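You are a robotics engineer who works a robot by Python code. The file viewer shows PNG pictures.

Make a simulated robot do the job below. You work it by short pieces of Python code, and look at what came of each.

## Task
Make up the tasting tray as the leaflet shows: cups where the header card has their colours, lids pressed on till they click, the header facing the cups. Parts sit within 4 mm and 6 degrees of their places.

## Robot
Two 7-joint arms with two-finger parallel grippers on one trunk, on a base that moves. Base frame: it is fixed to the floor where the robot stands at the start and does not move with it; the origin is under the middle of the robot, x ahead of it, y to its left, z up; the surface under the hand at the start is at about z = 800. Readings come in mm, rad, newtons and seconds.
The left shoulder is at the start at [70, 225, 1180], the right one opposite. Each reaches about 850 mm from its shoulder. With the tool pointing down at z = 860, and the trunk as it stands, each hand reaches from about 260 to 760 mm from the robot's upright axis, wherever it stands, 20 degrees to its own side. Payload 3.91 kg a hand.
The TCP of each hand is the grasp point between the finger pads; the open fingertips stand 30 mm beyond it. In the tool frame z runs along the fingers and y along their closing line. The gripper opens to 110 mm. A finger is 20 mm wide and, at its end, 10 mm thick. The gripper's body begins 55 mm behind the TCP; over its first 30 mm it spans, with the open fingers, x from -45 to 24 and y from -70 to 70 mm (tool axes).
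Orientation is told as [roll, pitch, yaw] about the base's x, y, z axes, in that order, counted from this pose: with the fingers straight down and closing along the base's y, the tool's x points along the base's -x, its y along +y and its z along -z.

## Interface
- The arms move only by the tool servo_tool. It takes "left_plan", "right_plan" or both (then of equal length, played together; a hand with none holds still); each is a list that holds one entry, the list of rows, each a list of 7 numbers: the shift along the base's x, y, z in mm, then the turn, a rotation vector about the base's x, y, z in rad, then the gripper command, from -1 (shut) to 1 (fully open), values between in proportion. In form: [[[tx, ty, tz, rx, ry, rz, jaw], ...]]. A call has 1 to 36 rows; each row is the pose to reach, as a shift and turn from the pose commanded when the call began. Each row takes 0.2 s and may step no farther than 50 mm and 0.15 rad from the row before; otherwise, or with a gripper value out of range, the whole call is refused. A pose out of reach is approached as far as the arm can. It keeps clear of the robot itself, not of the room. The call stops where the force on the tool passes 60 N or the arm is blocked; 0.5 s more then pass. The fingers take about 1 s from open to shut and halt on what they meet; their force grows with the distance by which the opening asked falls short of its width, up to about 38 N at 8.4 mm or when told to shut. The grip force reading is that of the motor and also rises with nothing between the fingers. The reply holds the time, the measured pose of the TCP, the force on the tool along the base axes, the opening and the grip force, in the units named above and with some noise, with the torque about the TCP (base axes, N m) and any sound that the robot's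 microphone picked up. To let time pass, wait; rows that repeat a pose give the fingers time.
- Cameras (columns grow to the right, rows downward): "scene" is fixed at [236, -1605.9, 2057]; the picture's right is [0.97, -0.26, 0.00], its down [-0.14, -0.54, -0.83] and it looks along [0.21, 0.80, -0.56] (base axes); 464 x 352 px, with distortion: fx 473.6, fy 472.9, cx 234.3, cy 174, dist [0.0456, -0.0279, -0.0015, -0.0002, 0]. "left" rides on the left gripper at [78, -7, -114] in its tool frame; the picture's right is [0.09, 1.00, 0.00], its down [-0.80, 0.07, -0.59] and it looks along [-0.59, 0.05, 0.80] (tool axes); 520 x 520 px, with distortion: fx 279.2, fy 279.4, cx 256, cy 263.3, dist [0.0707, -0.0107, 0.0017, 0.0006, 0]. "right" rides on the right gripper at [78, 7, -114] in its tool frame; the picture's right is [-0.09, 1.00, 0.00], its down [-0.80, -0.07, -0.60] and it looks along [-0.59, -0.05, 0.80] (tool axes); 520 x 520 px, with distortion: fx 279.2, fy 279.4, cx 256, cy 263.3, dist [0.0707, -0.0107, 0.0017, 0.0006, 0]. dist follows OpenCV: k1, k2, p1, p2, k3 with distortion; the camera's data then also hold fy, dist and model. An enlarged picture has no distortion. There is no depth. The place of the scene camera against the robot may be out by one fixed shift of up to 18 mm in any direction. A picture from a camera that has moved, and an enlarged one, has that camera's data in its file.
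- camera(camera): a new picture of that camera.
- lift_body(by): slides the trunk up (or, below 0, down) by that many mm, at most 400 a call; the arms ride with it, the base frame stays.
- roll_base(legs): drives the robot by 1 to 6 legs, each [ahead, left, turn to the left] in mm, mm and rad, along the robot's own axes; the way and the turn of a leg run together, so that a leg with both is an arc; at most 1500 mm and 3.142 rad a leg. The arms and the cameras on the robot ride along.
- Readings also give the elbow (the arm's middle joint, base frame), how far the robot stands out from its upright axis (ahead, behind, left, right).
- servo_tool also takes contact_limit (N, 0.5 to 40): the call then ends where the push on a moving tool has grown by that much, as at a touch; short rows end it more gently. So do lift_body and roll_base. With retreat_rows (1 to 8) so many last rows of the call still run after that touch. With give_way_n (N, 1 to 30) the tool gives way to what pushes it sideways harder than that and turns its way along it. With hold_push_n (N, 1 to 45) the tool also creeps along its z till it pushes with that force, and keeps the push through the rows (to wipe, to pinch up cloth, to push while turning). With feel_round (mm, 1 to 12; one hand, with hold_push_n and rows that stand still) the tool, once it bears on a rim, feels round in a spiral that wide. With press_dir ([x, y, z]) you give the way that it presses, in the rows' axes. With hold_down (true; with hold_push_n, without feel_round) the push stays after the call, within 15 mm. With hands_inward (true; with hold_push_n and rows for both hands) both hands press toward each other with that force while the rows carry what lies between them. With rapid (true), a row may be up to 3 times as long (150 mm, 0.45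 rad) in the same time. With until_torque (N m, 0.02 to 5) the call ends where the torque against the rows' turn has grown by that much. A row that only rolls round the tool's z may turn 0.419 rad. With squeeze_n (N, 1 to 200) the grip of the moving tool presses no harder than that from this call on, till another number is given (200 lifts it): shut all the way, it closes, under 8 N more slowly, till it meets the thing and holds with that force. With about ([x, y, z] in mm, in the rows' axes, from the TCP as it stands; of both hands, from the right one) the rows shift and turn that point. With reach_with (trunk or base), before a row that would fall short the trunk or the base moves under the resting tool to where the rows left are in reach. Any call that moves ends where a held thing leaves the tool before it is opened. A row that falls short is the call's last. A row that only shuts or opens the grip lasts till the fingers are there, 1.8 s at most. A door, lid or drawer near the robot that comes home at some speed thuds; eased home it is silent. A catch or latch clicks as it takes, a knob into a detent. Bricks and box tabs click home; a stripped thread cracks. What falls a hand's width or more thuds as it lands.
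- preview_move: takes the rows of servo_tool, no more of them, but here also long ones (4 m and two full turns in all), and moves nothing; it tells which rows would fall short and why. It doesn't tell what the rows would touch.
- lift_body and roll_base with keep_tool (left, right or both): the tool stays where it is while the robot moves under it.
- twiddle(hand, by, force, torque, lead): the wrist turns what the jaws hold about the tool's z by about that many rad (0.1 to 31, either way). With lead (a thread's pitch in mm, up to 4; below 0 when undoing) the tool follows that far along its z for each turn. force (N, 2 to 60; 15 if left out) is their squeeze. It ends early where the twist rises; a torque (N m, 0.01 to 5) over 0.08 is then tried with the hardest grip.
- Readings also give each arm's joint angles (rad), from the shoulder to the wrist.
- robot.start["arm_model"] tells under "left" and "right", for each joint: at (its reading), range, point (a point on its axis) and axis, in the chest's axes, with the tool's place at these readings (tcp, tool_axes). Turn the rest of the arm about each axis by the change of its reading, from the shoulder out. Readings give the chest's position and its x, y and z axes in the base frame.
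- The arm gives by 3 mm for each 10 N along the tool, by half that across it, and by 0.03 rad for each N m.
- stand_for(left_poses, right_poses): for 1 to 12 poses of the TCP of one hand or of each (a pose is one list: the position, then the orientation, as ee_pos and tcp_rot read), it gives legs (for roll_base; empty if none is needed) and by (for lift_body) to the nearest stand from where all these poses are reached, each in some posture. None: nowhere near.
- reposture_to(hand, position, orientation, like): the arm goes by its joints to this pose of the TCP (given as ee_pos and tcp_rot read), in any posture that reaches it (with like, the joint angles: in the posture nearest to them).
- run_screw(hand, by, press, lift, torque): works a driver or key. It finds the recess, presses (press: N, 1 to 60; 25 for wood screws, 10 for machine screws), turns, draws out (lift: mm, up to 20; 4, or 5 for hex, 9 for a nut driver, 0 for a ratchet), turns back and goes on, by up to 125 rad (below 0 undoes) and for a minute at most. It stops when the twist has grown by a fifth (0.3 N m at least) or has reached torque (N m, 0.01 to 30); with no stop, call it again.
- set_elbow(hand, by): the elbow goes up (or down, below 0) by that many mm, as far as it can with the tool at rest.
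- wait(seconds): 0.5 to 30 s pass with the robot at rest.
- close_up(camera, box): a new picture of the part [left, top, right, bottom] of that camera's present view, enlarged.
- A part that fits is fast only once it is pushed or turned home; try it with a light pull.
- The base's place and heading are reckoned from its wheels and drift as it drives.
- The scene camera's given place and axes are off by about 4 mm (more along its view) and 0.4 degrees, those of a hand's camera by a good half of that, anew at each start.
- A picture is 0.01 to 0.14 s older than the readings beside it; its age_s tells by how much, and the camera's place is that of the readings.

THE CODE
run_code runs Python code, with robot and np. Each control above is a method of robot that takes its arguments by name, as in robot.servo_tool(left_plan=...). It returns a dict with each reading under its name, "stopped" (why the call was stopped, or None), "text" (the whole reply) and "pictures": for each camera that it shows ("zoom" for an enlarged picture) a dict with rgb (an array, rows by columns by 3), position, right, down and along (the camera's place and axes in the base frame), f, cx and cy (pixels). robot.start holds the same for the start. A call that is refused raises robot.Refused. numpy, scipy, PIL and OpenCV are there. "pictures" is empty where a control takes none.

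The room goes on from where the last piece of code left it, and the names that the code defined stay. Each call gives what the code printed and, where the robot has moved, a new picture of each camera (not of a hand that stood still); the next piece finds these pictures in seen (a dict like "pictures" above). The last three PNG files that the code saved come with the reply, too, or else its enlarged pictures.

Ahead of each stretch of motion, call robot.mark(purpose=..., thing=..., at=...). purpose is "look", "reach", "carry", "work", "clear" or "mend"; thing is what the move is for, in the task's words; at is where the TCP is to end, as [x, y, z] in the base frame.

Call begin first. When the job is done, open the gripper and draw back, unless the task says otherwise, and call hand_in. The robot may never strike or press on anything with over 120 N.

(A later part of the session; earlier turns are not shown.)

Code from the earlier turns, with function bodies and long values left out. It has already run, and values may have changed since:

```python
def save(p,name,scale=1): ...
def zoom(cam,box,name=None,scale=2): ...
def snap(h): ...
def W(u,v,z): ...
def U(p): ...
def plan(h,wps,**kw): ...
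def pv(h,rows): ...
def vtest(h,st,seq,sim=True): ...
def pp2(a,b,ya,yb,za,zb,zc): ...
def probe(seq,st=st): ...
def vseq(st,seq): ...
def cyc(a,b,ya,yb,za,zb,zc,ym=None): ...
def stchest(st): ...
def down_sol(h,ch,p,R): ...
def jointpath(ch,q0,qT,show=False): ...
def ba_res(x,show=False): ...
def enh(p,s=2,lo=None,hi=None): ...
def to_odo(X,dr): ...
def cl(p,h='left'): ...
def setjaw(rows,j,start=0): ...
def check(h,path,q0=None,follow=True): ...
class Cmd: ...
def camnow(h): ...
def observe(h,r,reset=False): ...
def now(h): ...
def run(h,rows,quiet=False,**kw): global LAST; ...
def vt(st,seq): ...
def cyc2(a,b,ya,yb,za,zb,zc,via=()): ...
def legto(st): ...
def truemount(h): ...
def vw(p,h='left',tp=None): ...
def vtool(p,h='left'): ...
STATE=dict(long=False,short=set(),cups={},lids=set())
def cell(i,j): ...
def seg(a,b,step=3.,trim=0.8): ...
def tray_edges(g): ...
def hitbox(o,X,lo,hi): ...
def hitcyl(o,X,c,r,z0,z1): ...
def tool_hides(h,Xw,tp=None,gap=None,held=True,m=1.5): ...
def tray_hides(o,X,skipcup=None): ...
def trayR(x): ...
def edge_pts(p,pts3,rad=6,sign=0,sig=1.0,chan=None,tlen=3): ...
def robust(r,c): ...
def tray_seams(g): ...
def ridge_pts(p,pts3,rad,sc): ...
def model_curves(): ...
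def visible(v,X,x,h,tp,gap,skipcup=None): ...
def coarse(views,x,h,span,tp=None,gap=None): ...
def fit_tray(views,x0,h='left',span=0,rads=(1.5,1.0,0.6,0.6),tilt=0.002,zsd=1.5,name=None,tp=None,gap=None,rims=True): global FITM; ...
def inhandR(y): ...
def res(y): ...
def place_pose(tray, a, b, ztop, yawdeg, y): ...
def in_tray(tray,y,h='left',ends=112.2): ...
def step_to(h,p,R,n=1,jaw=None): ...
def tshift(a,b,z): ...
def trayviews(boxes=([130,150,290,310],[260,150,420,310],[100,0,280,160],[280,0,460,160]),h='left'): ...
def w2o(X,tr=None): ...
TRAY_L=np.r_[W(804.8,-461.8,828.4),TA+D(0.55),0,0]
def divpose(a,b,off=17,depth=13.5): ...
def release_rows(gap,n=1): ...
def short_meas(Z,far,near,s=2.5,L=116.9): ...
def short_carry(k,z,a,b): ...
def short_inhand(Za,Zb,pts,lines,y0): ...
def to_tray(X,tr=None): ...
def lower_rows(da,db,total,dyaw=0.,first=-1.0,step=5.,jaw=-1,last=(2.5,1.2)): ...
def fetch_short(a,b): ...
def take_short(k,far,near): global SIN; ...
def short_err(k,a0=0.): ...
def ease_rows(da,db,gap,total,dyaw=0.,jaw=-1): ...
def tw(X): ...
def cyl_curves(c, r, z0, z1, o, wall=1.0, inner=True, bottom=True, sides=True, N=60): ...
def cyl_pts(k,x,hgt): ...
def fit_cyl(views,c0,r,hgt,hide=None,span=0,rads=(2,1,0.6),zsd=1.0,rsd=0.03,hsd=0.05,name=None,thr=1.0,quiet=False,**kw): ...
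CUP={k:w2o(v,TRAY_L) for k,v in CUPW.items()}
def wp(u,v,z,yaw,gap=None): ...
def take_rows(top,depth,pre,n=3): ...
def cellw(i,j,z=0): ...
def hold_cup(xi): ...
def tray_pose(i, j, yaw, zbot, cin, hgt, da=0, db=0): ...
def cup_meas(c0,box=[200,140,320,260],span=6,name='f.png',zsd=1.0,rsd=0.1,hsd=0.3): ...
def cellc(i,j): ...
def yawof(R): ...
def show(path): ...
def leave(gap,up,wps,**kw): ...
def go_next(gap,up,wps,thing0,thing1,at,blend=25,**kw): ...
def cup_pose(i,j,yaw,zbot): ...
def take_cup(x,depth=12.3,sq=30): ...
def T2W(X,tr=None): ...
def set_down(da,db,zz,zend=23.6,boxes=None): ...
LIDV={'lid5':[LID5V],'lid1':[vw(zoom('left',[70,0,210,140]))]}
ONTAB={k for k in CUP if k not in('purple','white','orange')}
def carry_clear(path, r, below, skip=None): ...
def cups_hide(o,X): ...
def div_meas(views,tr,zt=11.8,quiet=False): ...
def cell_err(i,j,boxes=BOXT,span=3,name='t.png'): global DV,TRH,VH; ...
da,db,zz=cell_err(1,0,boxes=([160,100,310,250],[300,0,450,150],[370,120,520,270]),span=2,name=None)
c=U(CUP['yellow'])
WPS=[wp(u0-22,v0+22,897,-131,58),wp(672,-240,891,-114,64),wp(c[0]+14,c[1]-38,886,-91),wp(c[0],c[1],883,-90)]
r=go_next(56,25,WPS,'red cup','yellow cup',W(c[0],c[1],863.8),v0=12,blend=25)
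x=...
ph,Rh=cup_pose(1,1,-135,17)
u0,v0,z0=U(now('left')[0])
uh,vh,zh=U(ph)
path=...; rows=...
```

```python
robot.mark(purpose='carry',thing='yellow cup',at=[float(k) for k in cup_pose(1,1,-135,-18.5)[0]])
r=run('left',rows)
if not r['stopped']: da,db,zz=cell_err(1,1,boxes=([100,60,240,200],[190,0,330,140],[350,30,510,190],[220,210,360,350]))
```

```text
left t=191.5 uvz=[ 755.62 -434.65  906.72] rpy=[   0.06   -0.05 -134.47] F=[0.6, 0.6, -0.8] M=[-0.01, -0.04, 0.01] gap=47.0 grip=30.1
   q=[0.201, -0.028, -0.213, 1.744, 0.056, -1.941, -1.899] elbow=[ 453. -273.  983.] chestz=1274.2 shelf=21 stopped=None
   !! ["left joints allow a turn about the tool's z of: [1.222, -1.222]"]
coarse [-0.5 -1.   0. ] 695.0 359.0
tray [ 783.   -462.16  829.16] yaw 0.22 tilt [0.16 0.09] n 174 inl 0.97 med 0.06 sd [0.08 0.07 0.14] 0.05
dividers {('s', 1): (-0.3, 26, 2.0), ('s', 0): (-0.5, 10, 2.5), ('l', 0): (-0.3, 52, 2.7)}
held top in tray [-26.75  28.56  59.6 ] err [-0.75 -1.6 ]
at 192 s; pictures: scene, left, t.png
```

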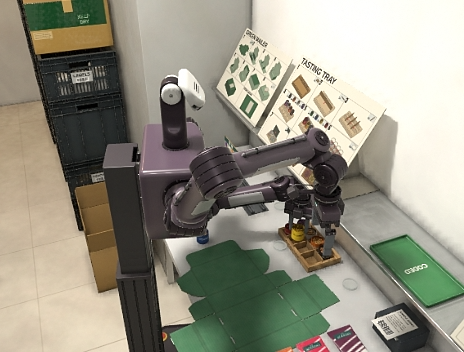

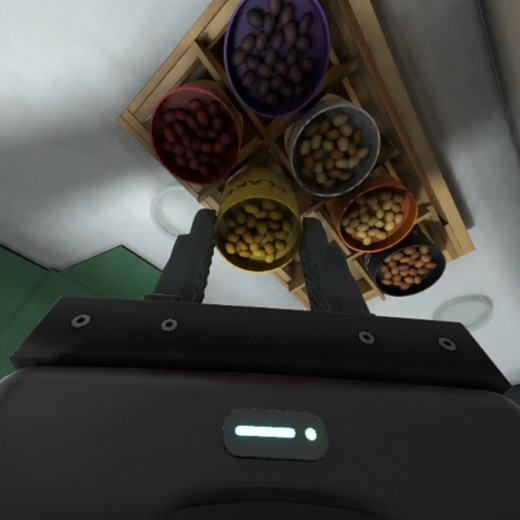

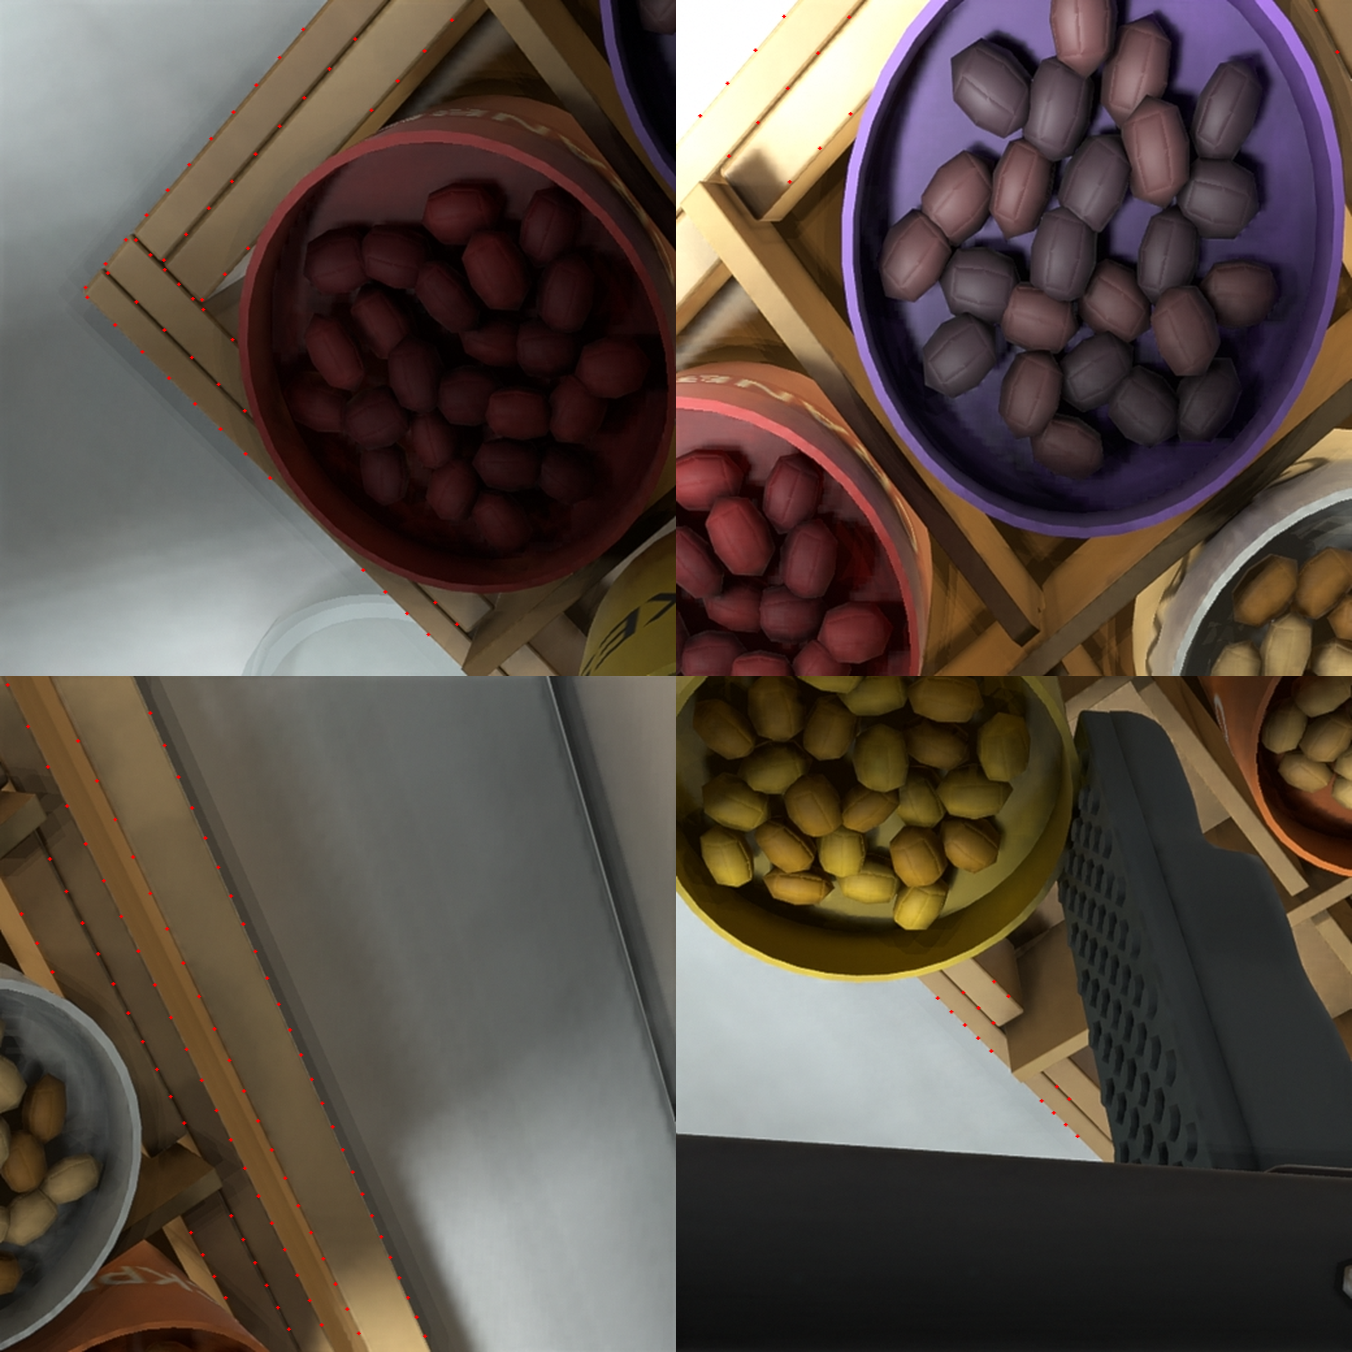

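```python
r=set_down(-0.9,-2.0,zz,zend=23.9)
da,db,zz=cell_err(1,1,boxes=([70,70,220,220],[150,0,290,140],[370,30,520,180]),span=2,name=None)
save(snap('left'),'l.png',2)
```

```text
F [0.6, 0.8, 0.3] gap 47.0 [ 755.51 -434.95  872.9 ] stopped in row 10 (left hand): the force on the tool changed []
coarse [ 0.5 -0.5  0. ] 492.0 234.0
tray [ 784.52 -461.    828.15] yaw 0.53 tilt [0.01 0.05] n 124 inl 0.95 med 0.03 sd [0.14 0.1  0.36] 0.10
dividers {('l', 0): (-0.3, 34, 3.0)}
held top in tray [-28.2   26.99  26.87] err [ 0.7  -0.03]
at 194 s; pictures: scene, left, l.png
```

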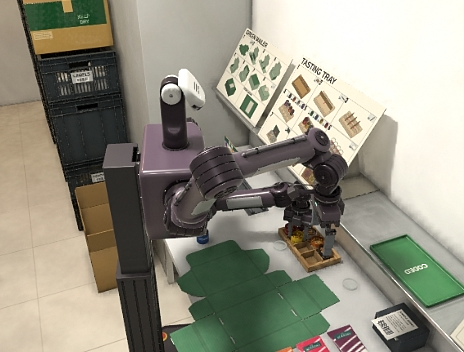

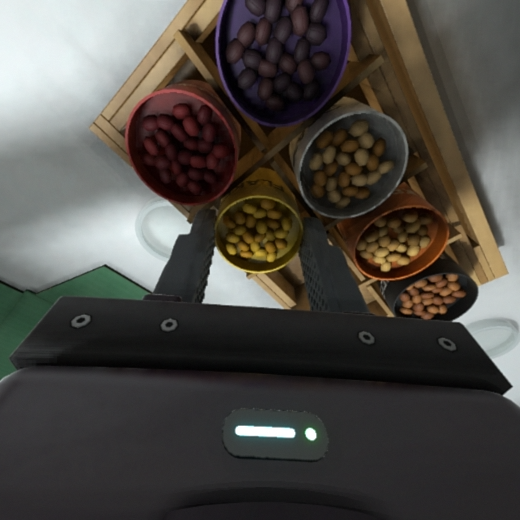

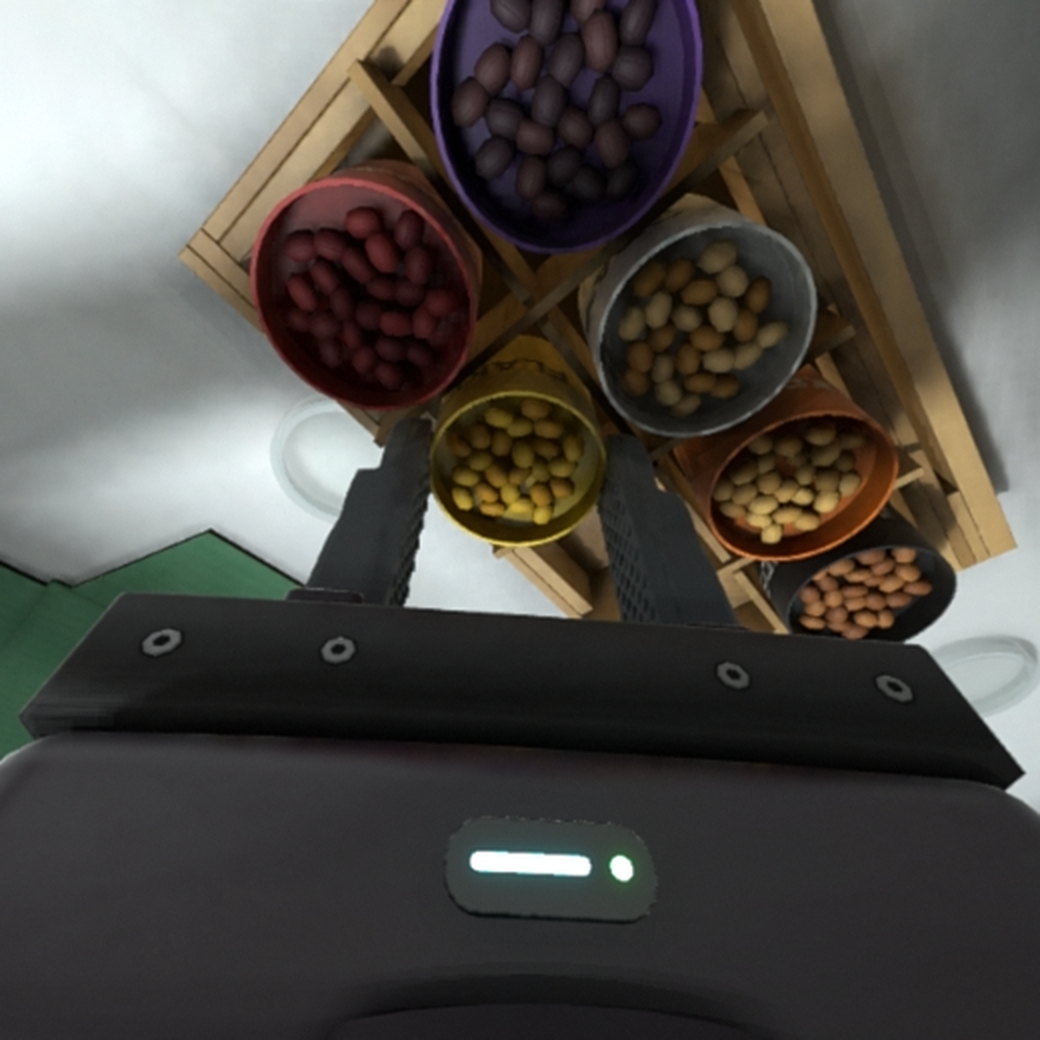

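```python
STATE['cups'][(1,1)]='yellow'
c=U(CUP['green']);u0,v0,z0=U(now('left')[0])
WPS=[wp(u0-20,v0+22,898,-132,58),wp(672,-260,892,-115,64),wp(c[0]+6,c[1]-40,886,-79),wp(c[0],c[1],883,-78)]
r=go_next(56,25,WPS,'yellow cup','green cup',W(c[0],c[1],863.8),v0=12,blend=25)
if r: x=cup_meas(CUP['green'],zsd=0.5,rsd=0.3,hsd=1);save(snap('left'),'l.png',2)
```

```text
sim ok True J6 -1.94 -1.86 J5 0.05 0.3 shelf 31 end q [ 0.01  0.3   1.25  1.56  0.29 -1.86 -2.62]
18 rows: every row is in reach
left t=199.9 uvz=[600.65 160.67 882.72] rpy=[ -0.02   0.03 -78.04] F=[0.4, -0.2, 0.4] M=[0.0, -0.02, -0.02] gap=63.7 grip=0.0
   q=[0.017, 0.288, 1.255, 1.574, 0.255, -1.861, -2.594] elbow=[ 419. -137.  991.] chestz=1274.3 shelf=82 stopped=None
   !! ["left joints allow a turn about the tool's z of: [1.396, -1.92]"]
cyl [599.16 164.69 846.16] r 24.19 h 44.14 n 77 inl 0.99 med 0.03
in tool [ 4.22 -0.61 36.57]
at 200 s; pictures: scene, left, f.png, l.png
```

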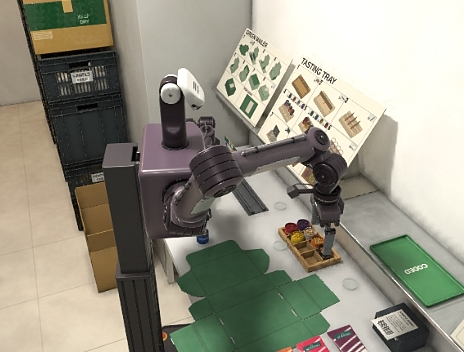

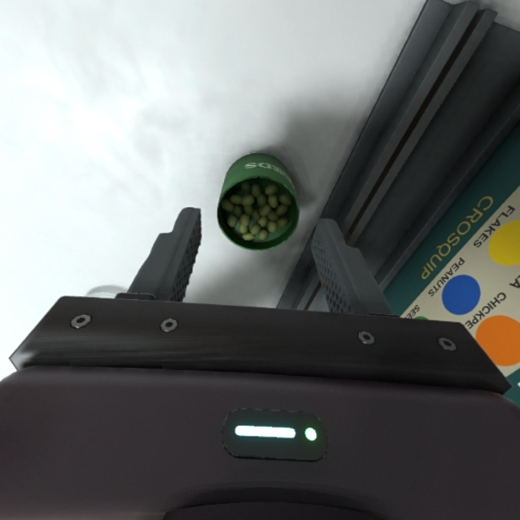

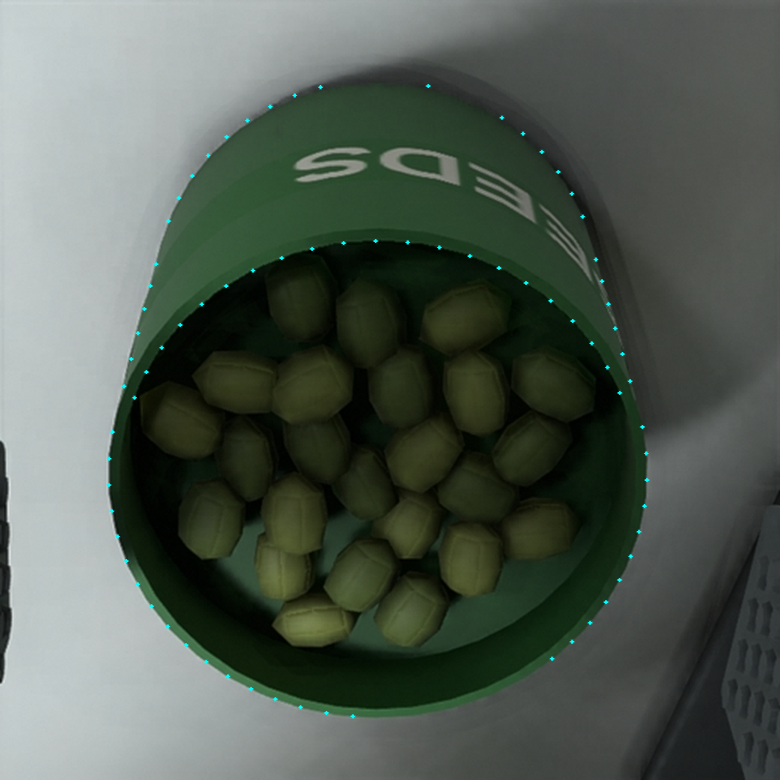

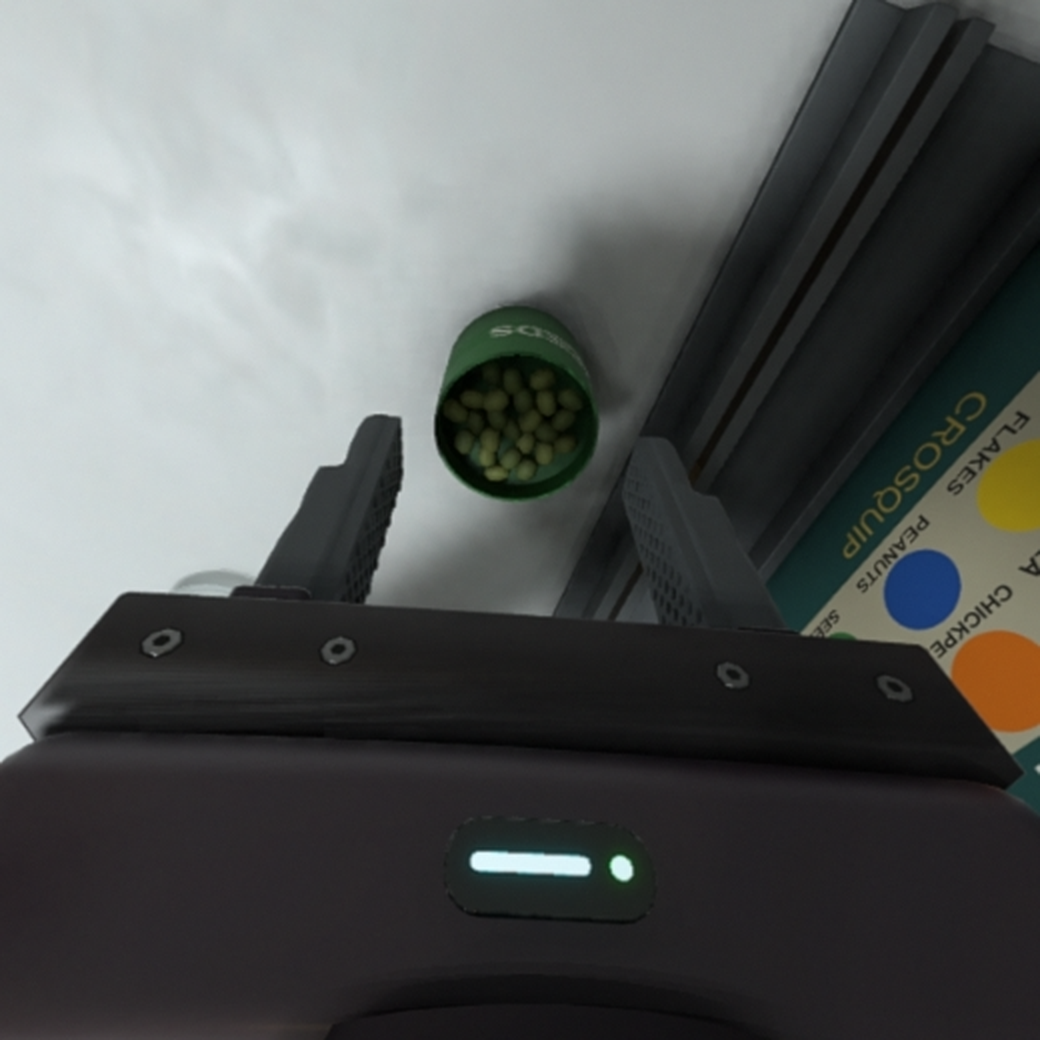

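```python
HDV=[vw(zoom('left',[360,90,520,250])),vw(zoom('left',[360,240,520,400]))]
CIN=take_cup(x);ONTAB.discard('green')
ph,Rh=cup_pose(1,3,-135,17);print(U(ph))
u0,v0,z0=U(now('left')[0]);uh,vh,zh=U(ph)
rows,path=plan('left',[(W(u0,v0,z0+16),now('left')[1]),wp(u0+2,v0-36,887,-80),wp(640,-290,899,-119),wp(668,vh+70,zh,-131),wp(uh-45,vh+4,zh,-134.5),(ph,Rh)],blend=30,acc=11,vmax=46,v0=8,v1=6)
check('left',path);ok=pv('left',rows);show(path);carry_clear(path,24.3,61.3)
```

```text
gap 46.8 grip 30.4 F [0.2, 0.1, 1.5] None [598.88 164.58 863.94]
cyl [598.92 163.85 846.17] r 24.11 h 44.77 n 61 inl 0.89 med 0.04
in tool [-0.73 -0.09 17.76]
[ 757.59 -542.1   906.88]
sim ok True J6 -1.97 -1.83 J5 -0.05 0.25 shelf 20 end q [ 0.39 -0.17 -0.35  1.45 -0.05 -1.87 -1.63]
22 rows: every row is in reach
(599 165 872|-78|0) (600 151 880|-79|0) (601 125 886|-81|0) (605 84 888|-84|0) (609 39 890|-88|0) (614 -7 891|-93|0) (618 -52 892|-97|0) (622 -98 893|-101|0) (626 -143 895|-105|0) (631 -189 896|-110|0) (635 -235 897|-114|0) (639 -280 899|-118|0) (645 -325 901|-121|0) (652 -370 902|-124|0) (659 -416 904|-127|0) (668 -460 906|-130|0) (687 -500 907|-133|0) (710 -528 907|-134|0) (731 -539 907|-134|0) (746 -541 907|-135|0) (752 -542 907|-135|0) (758 -542 907|-135|0)
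side gaps {'orange': 28.1, 'black': 5.8, 'red': 52.2, 'yellow': 42.4} over dividers 5.1
at 202 s; pictures: scene, left, f.png
```

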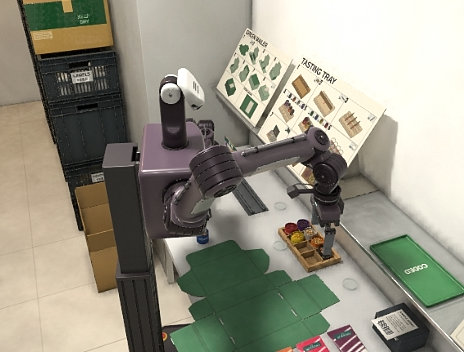

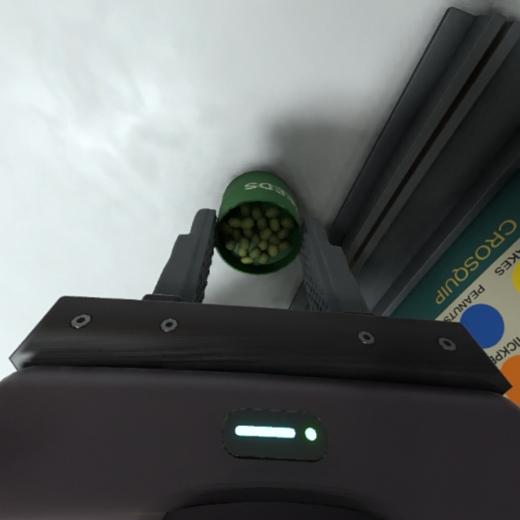

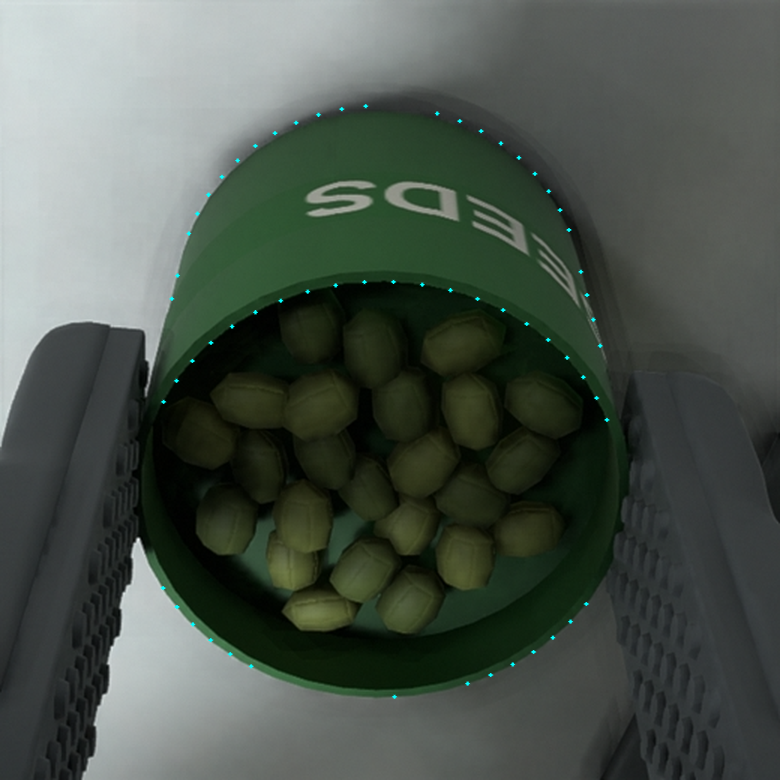

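```python
robot.mark(purpose='carry',thing='green cup',at=[float(k) for k in cup_pose(1,3,-135,-18.5)[0]])
r=run('left',rows)
if not r['stopped']: da,db,zz=cell_err(1,3,boxes=([100,80,240,220],[30,0,190,160],[340,20,500,180],[270,120,430,280]))
```

```text
left t=207.2 uvz=[ 757.27 -542.21  906.55] rpy=[  -0.      0.05 -134.57] F=[0.4, -0.7, -0.8] M=[0.01, -0.05, 0.0] gap=46.8 grip=30.2
   q=[0.375, -0.134, -0.407, 1.489, 0.08, -1.881, -1.719] elbow=[ 489. -318. 1004.] chestz=1273.6 shelf=20 stopped=None
   !! ["left joints allow a turn about the tool's z of: [0.0, -1.222]"]
coarse [ 0.5 -0.5  0. ] 696.0 335.0
tray [ 784.15 -460.93  829.29] yaw 0.50 tilt [-0.03  0.06] n 168 inl 0.95 med 0.11 sd [0.14 0.24 0.26] 0.10
dividers {('s', 0): (2.5, 69, 1.6), ('s', -1): (-0.6, 33, 2.4), ('l', 0): (-0.3, 44, 2.3)}
held top in tray [-28.23 -81.51  59.43] err [0.73 0.06]
at 207 s; pictures: scene, left, t.png
```

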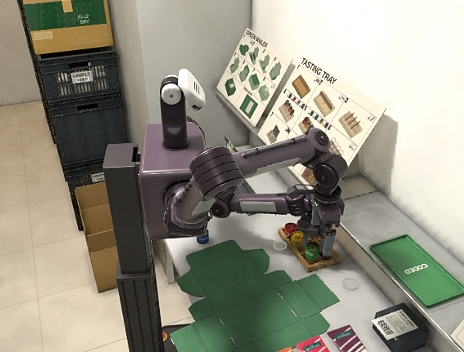

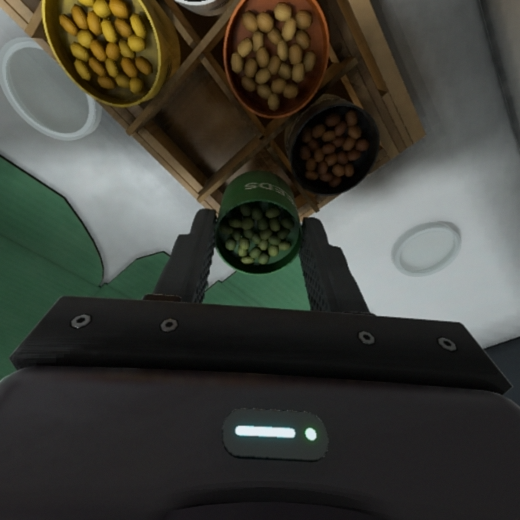

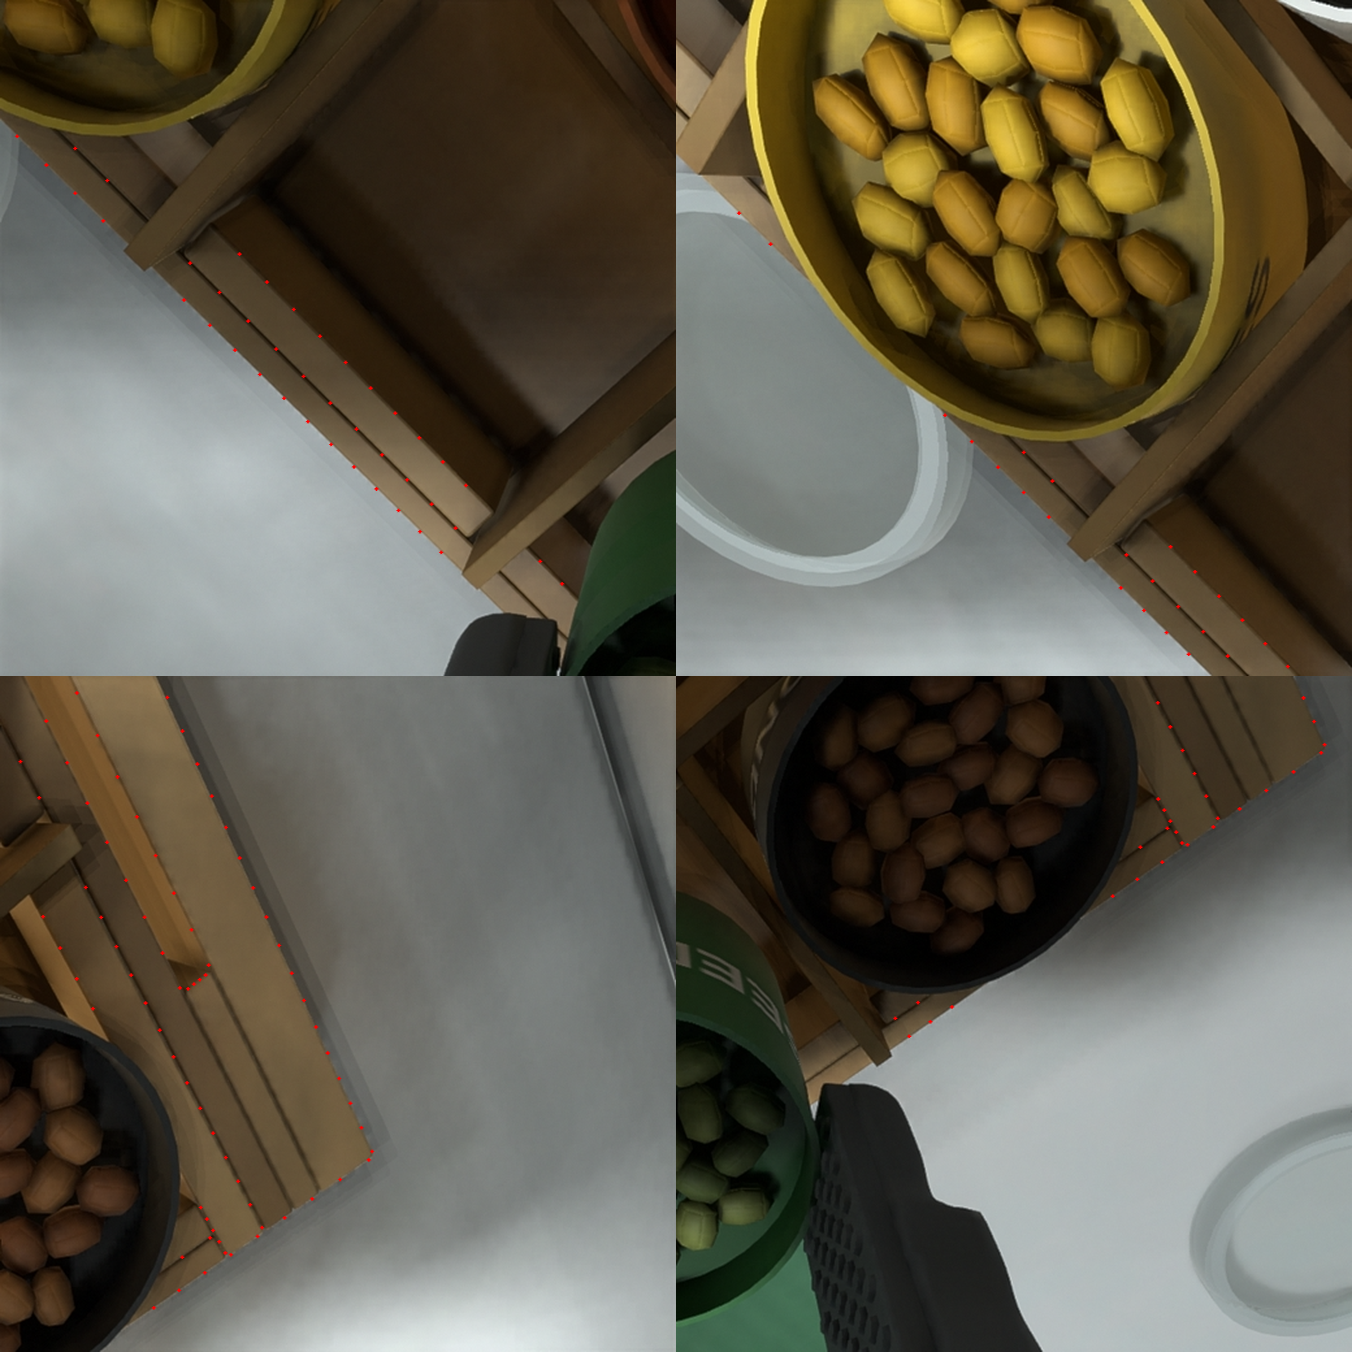

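```python
LIDV['lid7']=[vw(zoom('left',[380,200,475,295]))];LIDV['lid6']=[vw(zoom('left',[0,25,130,155]))]
r=set_down(0.5,-0.2,zz,zend=23.9)
da,db,zz=cell_err(1,3,boxes=([70,90,220,240],[0,20,160,180],[360,30,520,190],[290,130,450,290]),span=2,name=None)
save(snap('left'),'l.png',2)
```

```text
F [0.4, -0.5, 1.0] gap 46.8 [ 757.55 -542.52  871.28]  []
coarse [0.  0.5 0. ] 549.0 331.0
tray [ 783.54 -460.77  827.2 ] yaw 0.53 tilt [-0.    0.06] n 147 inl 0.90 med 0.12 sd [0.17 0.31 0.27] 0.13
dividers {('s', 0): (-0.4, 61, 1.7)}
held top in tray [-27.34 -81.93  26.3 ] err [-0.16  0.48]
at 209 s; pictures: scene, left, l.png
```

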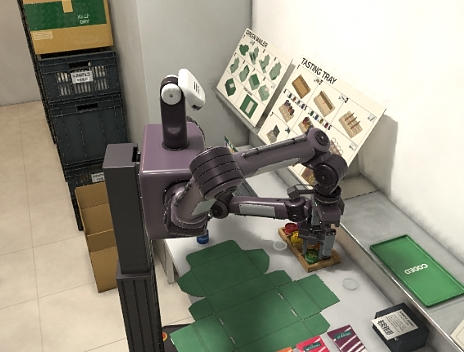

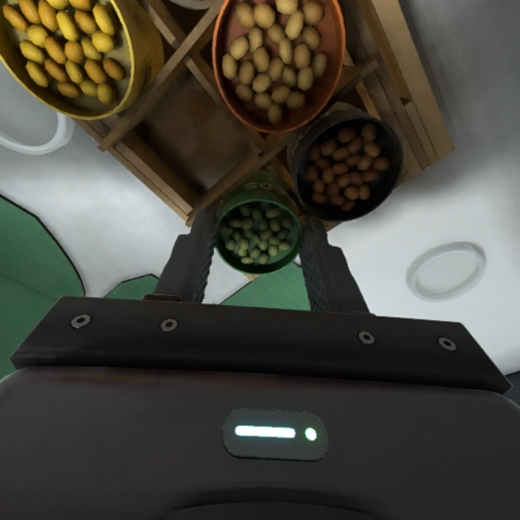

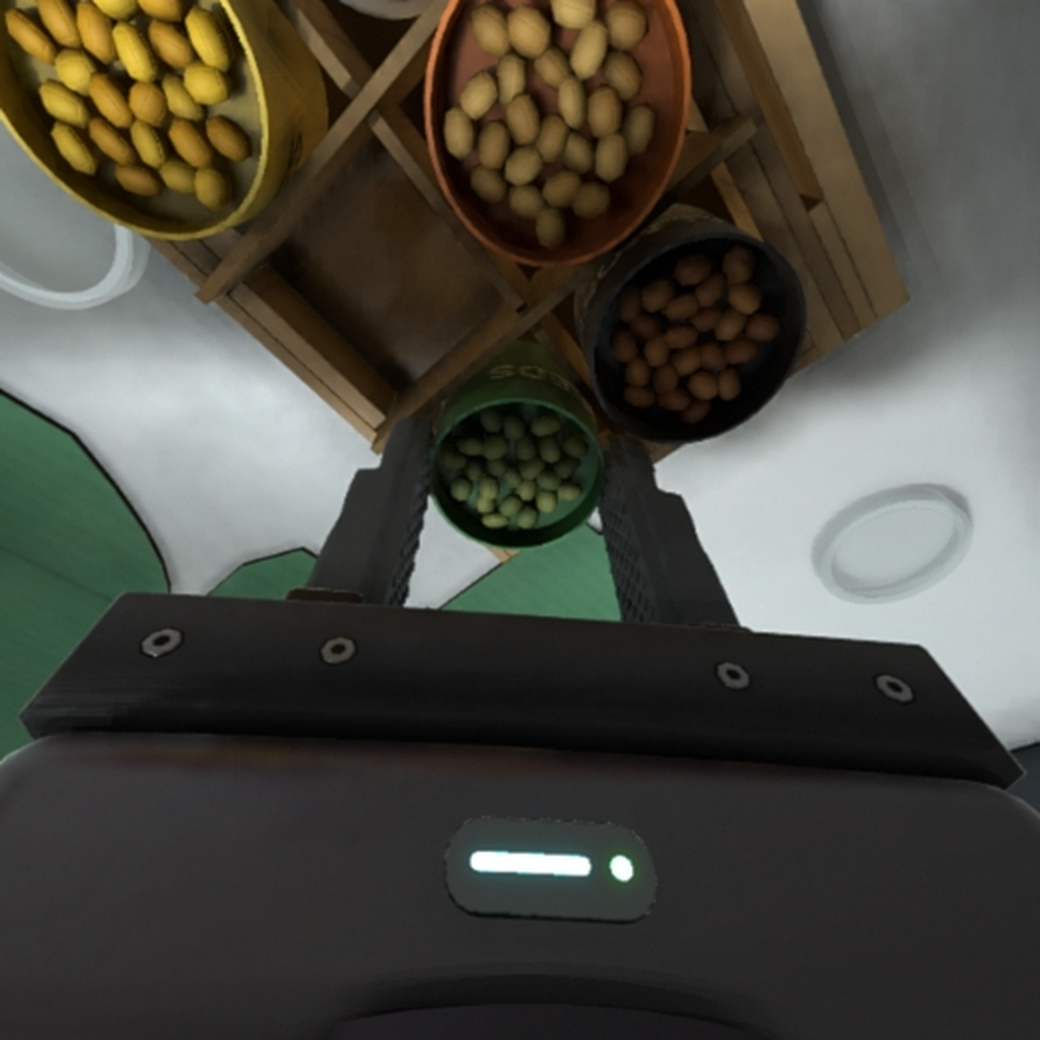

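```python
z7=vw(zoom('left',[400,226,492,318]));LIDV['lid7'].append(z7)
ims=[enh(LIDV[k][-1],1.3) for k in('lid7','lidB','lidA','lid5')]
print(type(ims[0]),getattr(ims[0],'shape',None))
save(np.concatenate([np.concatenate(ims[:2],1),np.concatenate(ims[2:],1)],0),'a.png')
zs=zoom('scene',[334,272,364,294],'s.png',2)
```

```text
<class 'numpy.ndarray'> (676, 676, 3)
at 209 s; pictures: a.png, s.png
```

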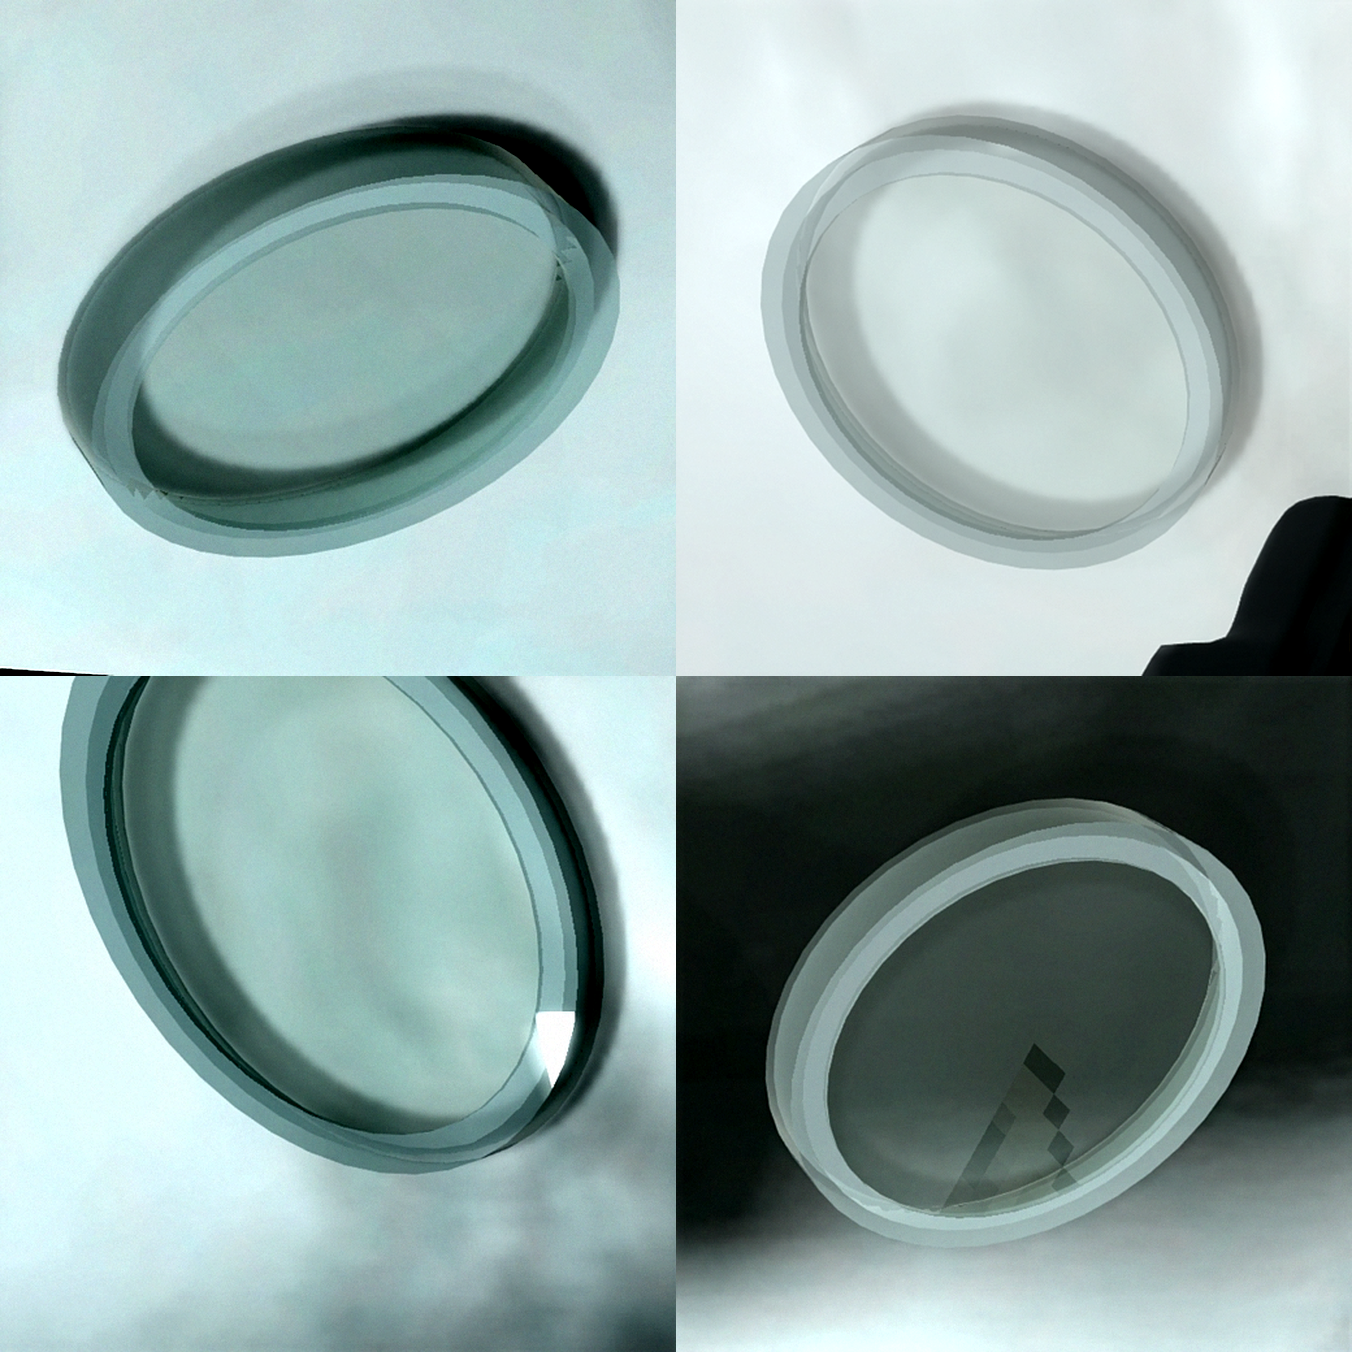

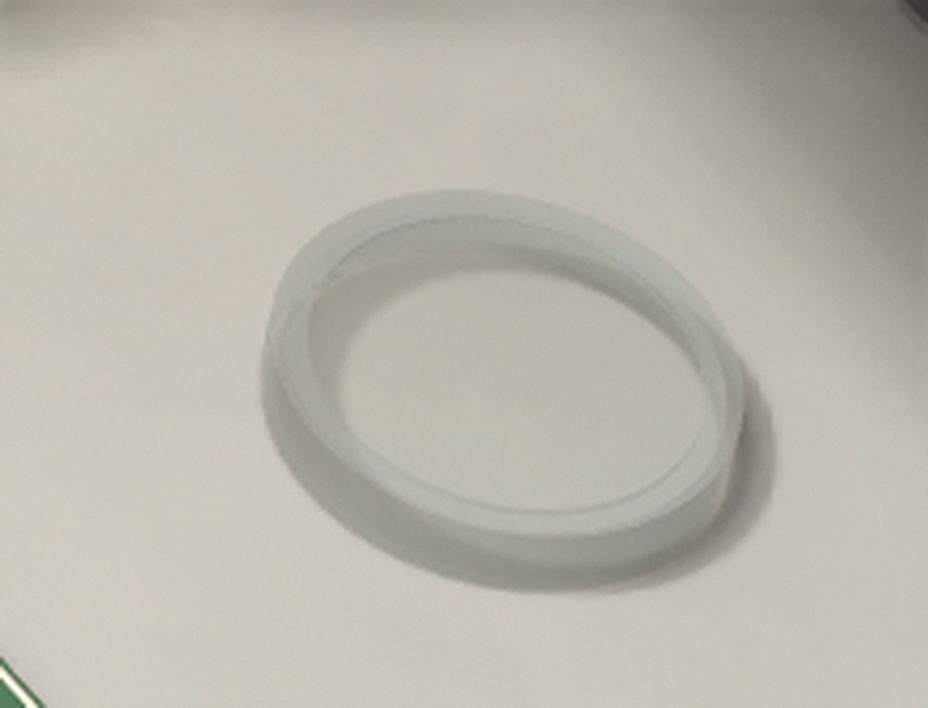

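```python
LID0={'lid1':(405,237),'lid2':(352,-80),'lidA':(457,-93),'lidB':(508,5),'lid5':(808,-198),'lid6':(694,-418),'lid7':(830,-694),'lid8':(818,289)}
LID={k:w2o(W(*v,810),TRAY_L) for k,v in LID0.items()}
for wall in (3.6,4.0,4.4):
    print('wall',wall)
    for k in ('lid7','lidB','lid5'):
        x=fit_cyl(LIDV[k],LID[k],26.3,7.5,span=8,zsd=0.3,rsd=0.5,hsd=1.0,wall=wall,sides=False,rads=(1.2,0.8,0.5),thr=0.5,name=k+'.png' if wall==4.0 else None)
```

```text
wall 3.6
cyl [ 831.9  -682.81  809.71] r 26.38 h 8.25 n 104 inl 0.90 med 0.12
cyl [503.81   7.85 809.62] r 26.27 h 10.16 n 78 inl 0.95 med 0.08
cyl [ 807.59 -190.69  809.61] r 26.21 h 10.04 n 80 inl 0.96 med 0.08
wall 4.0
cyl [ 831.88 -682.57  809.71] r 26.51 h 7.85 n 103 inl 0.88 med 0.13
cyl [503.96   7.97 809.61] r 26.40 h 9.34 n 79 inl 1.00 med 0.03
cyl [ 807.39 -190.59  809.6 ] r 26.36 h 9.33 n 79 inl 1.00 med 0.03
wall 4.4
cyl [ 831.89 -682.29  809.67] r 26.63 h 7.40 n 103 inl 0.79 med 0.14
cyl [504.13   8.12 809.58] r 26.53 h 8.41 n 78 inl 1.00 med 0.05
cyl [ 807.18 -190.48  809.58] r 26.51 h 8.55 n 80 inl 1.00 med 0.04
at 209 s; pictures: lid7.png, lidB.png, lid5.png
```

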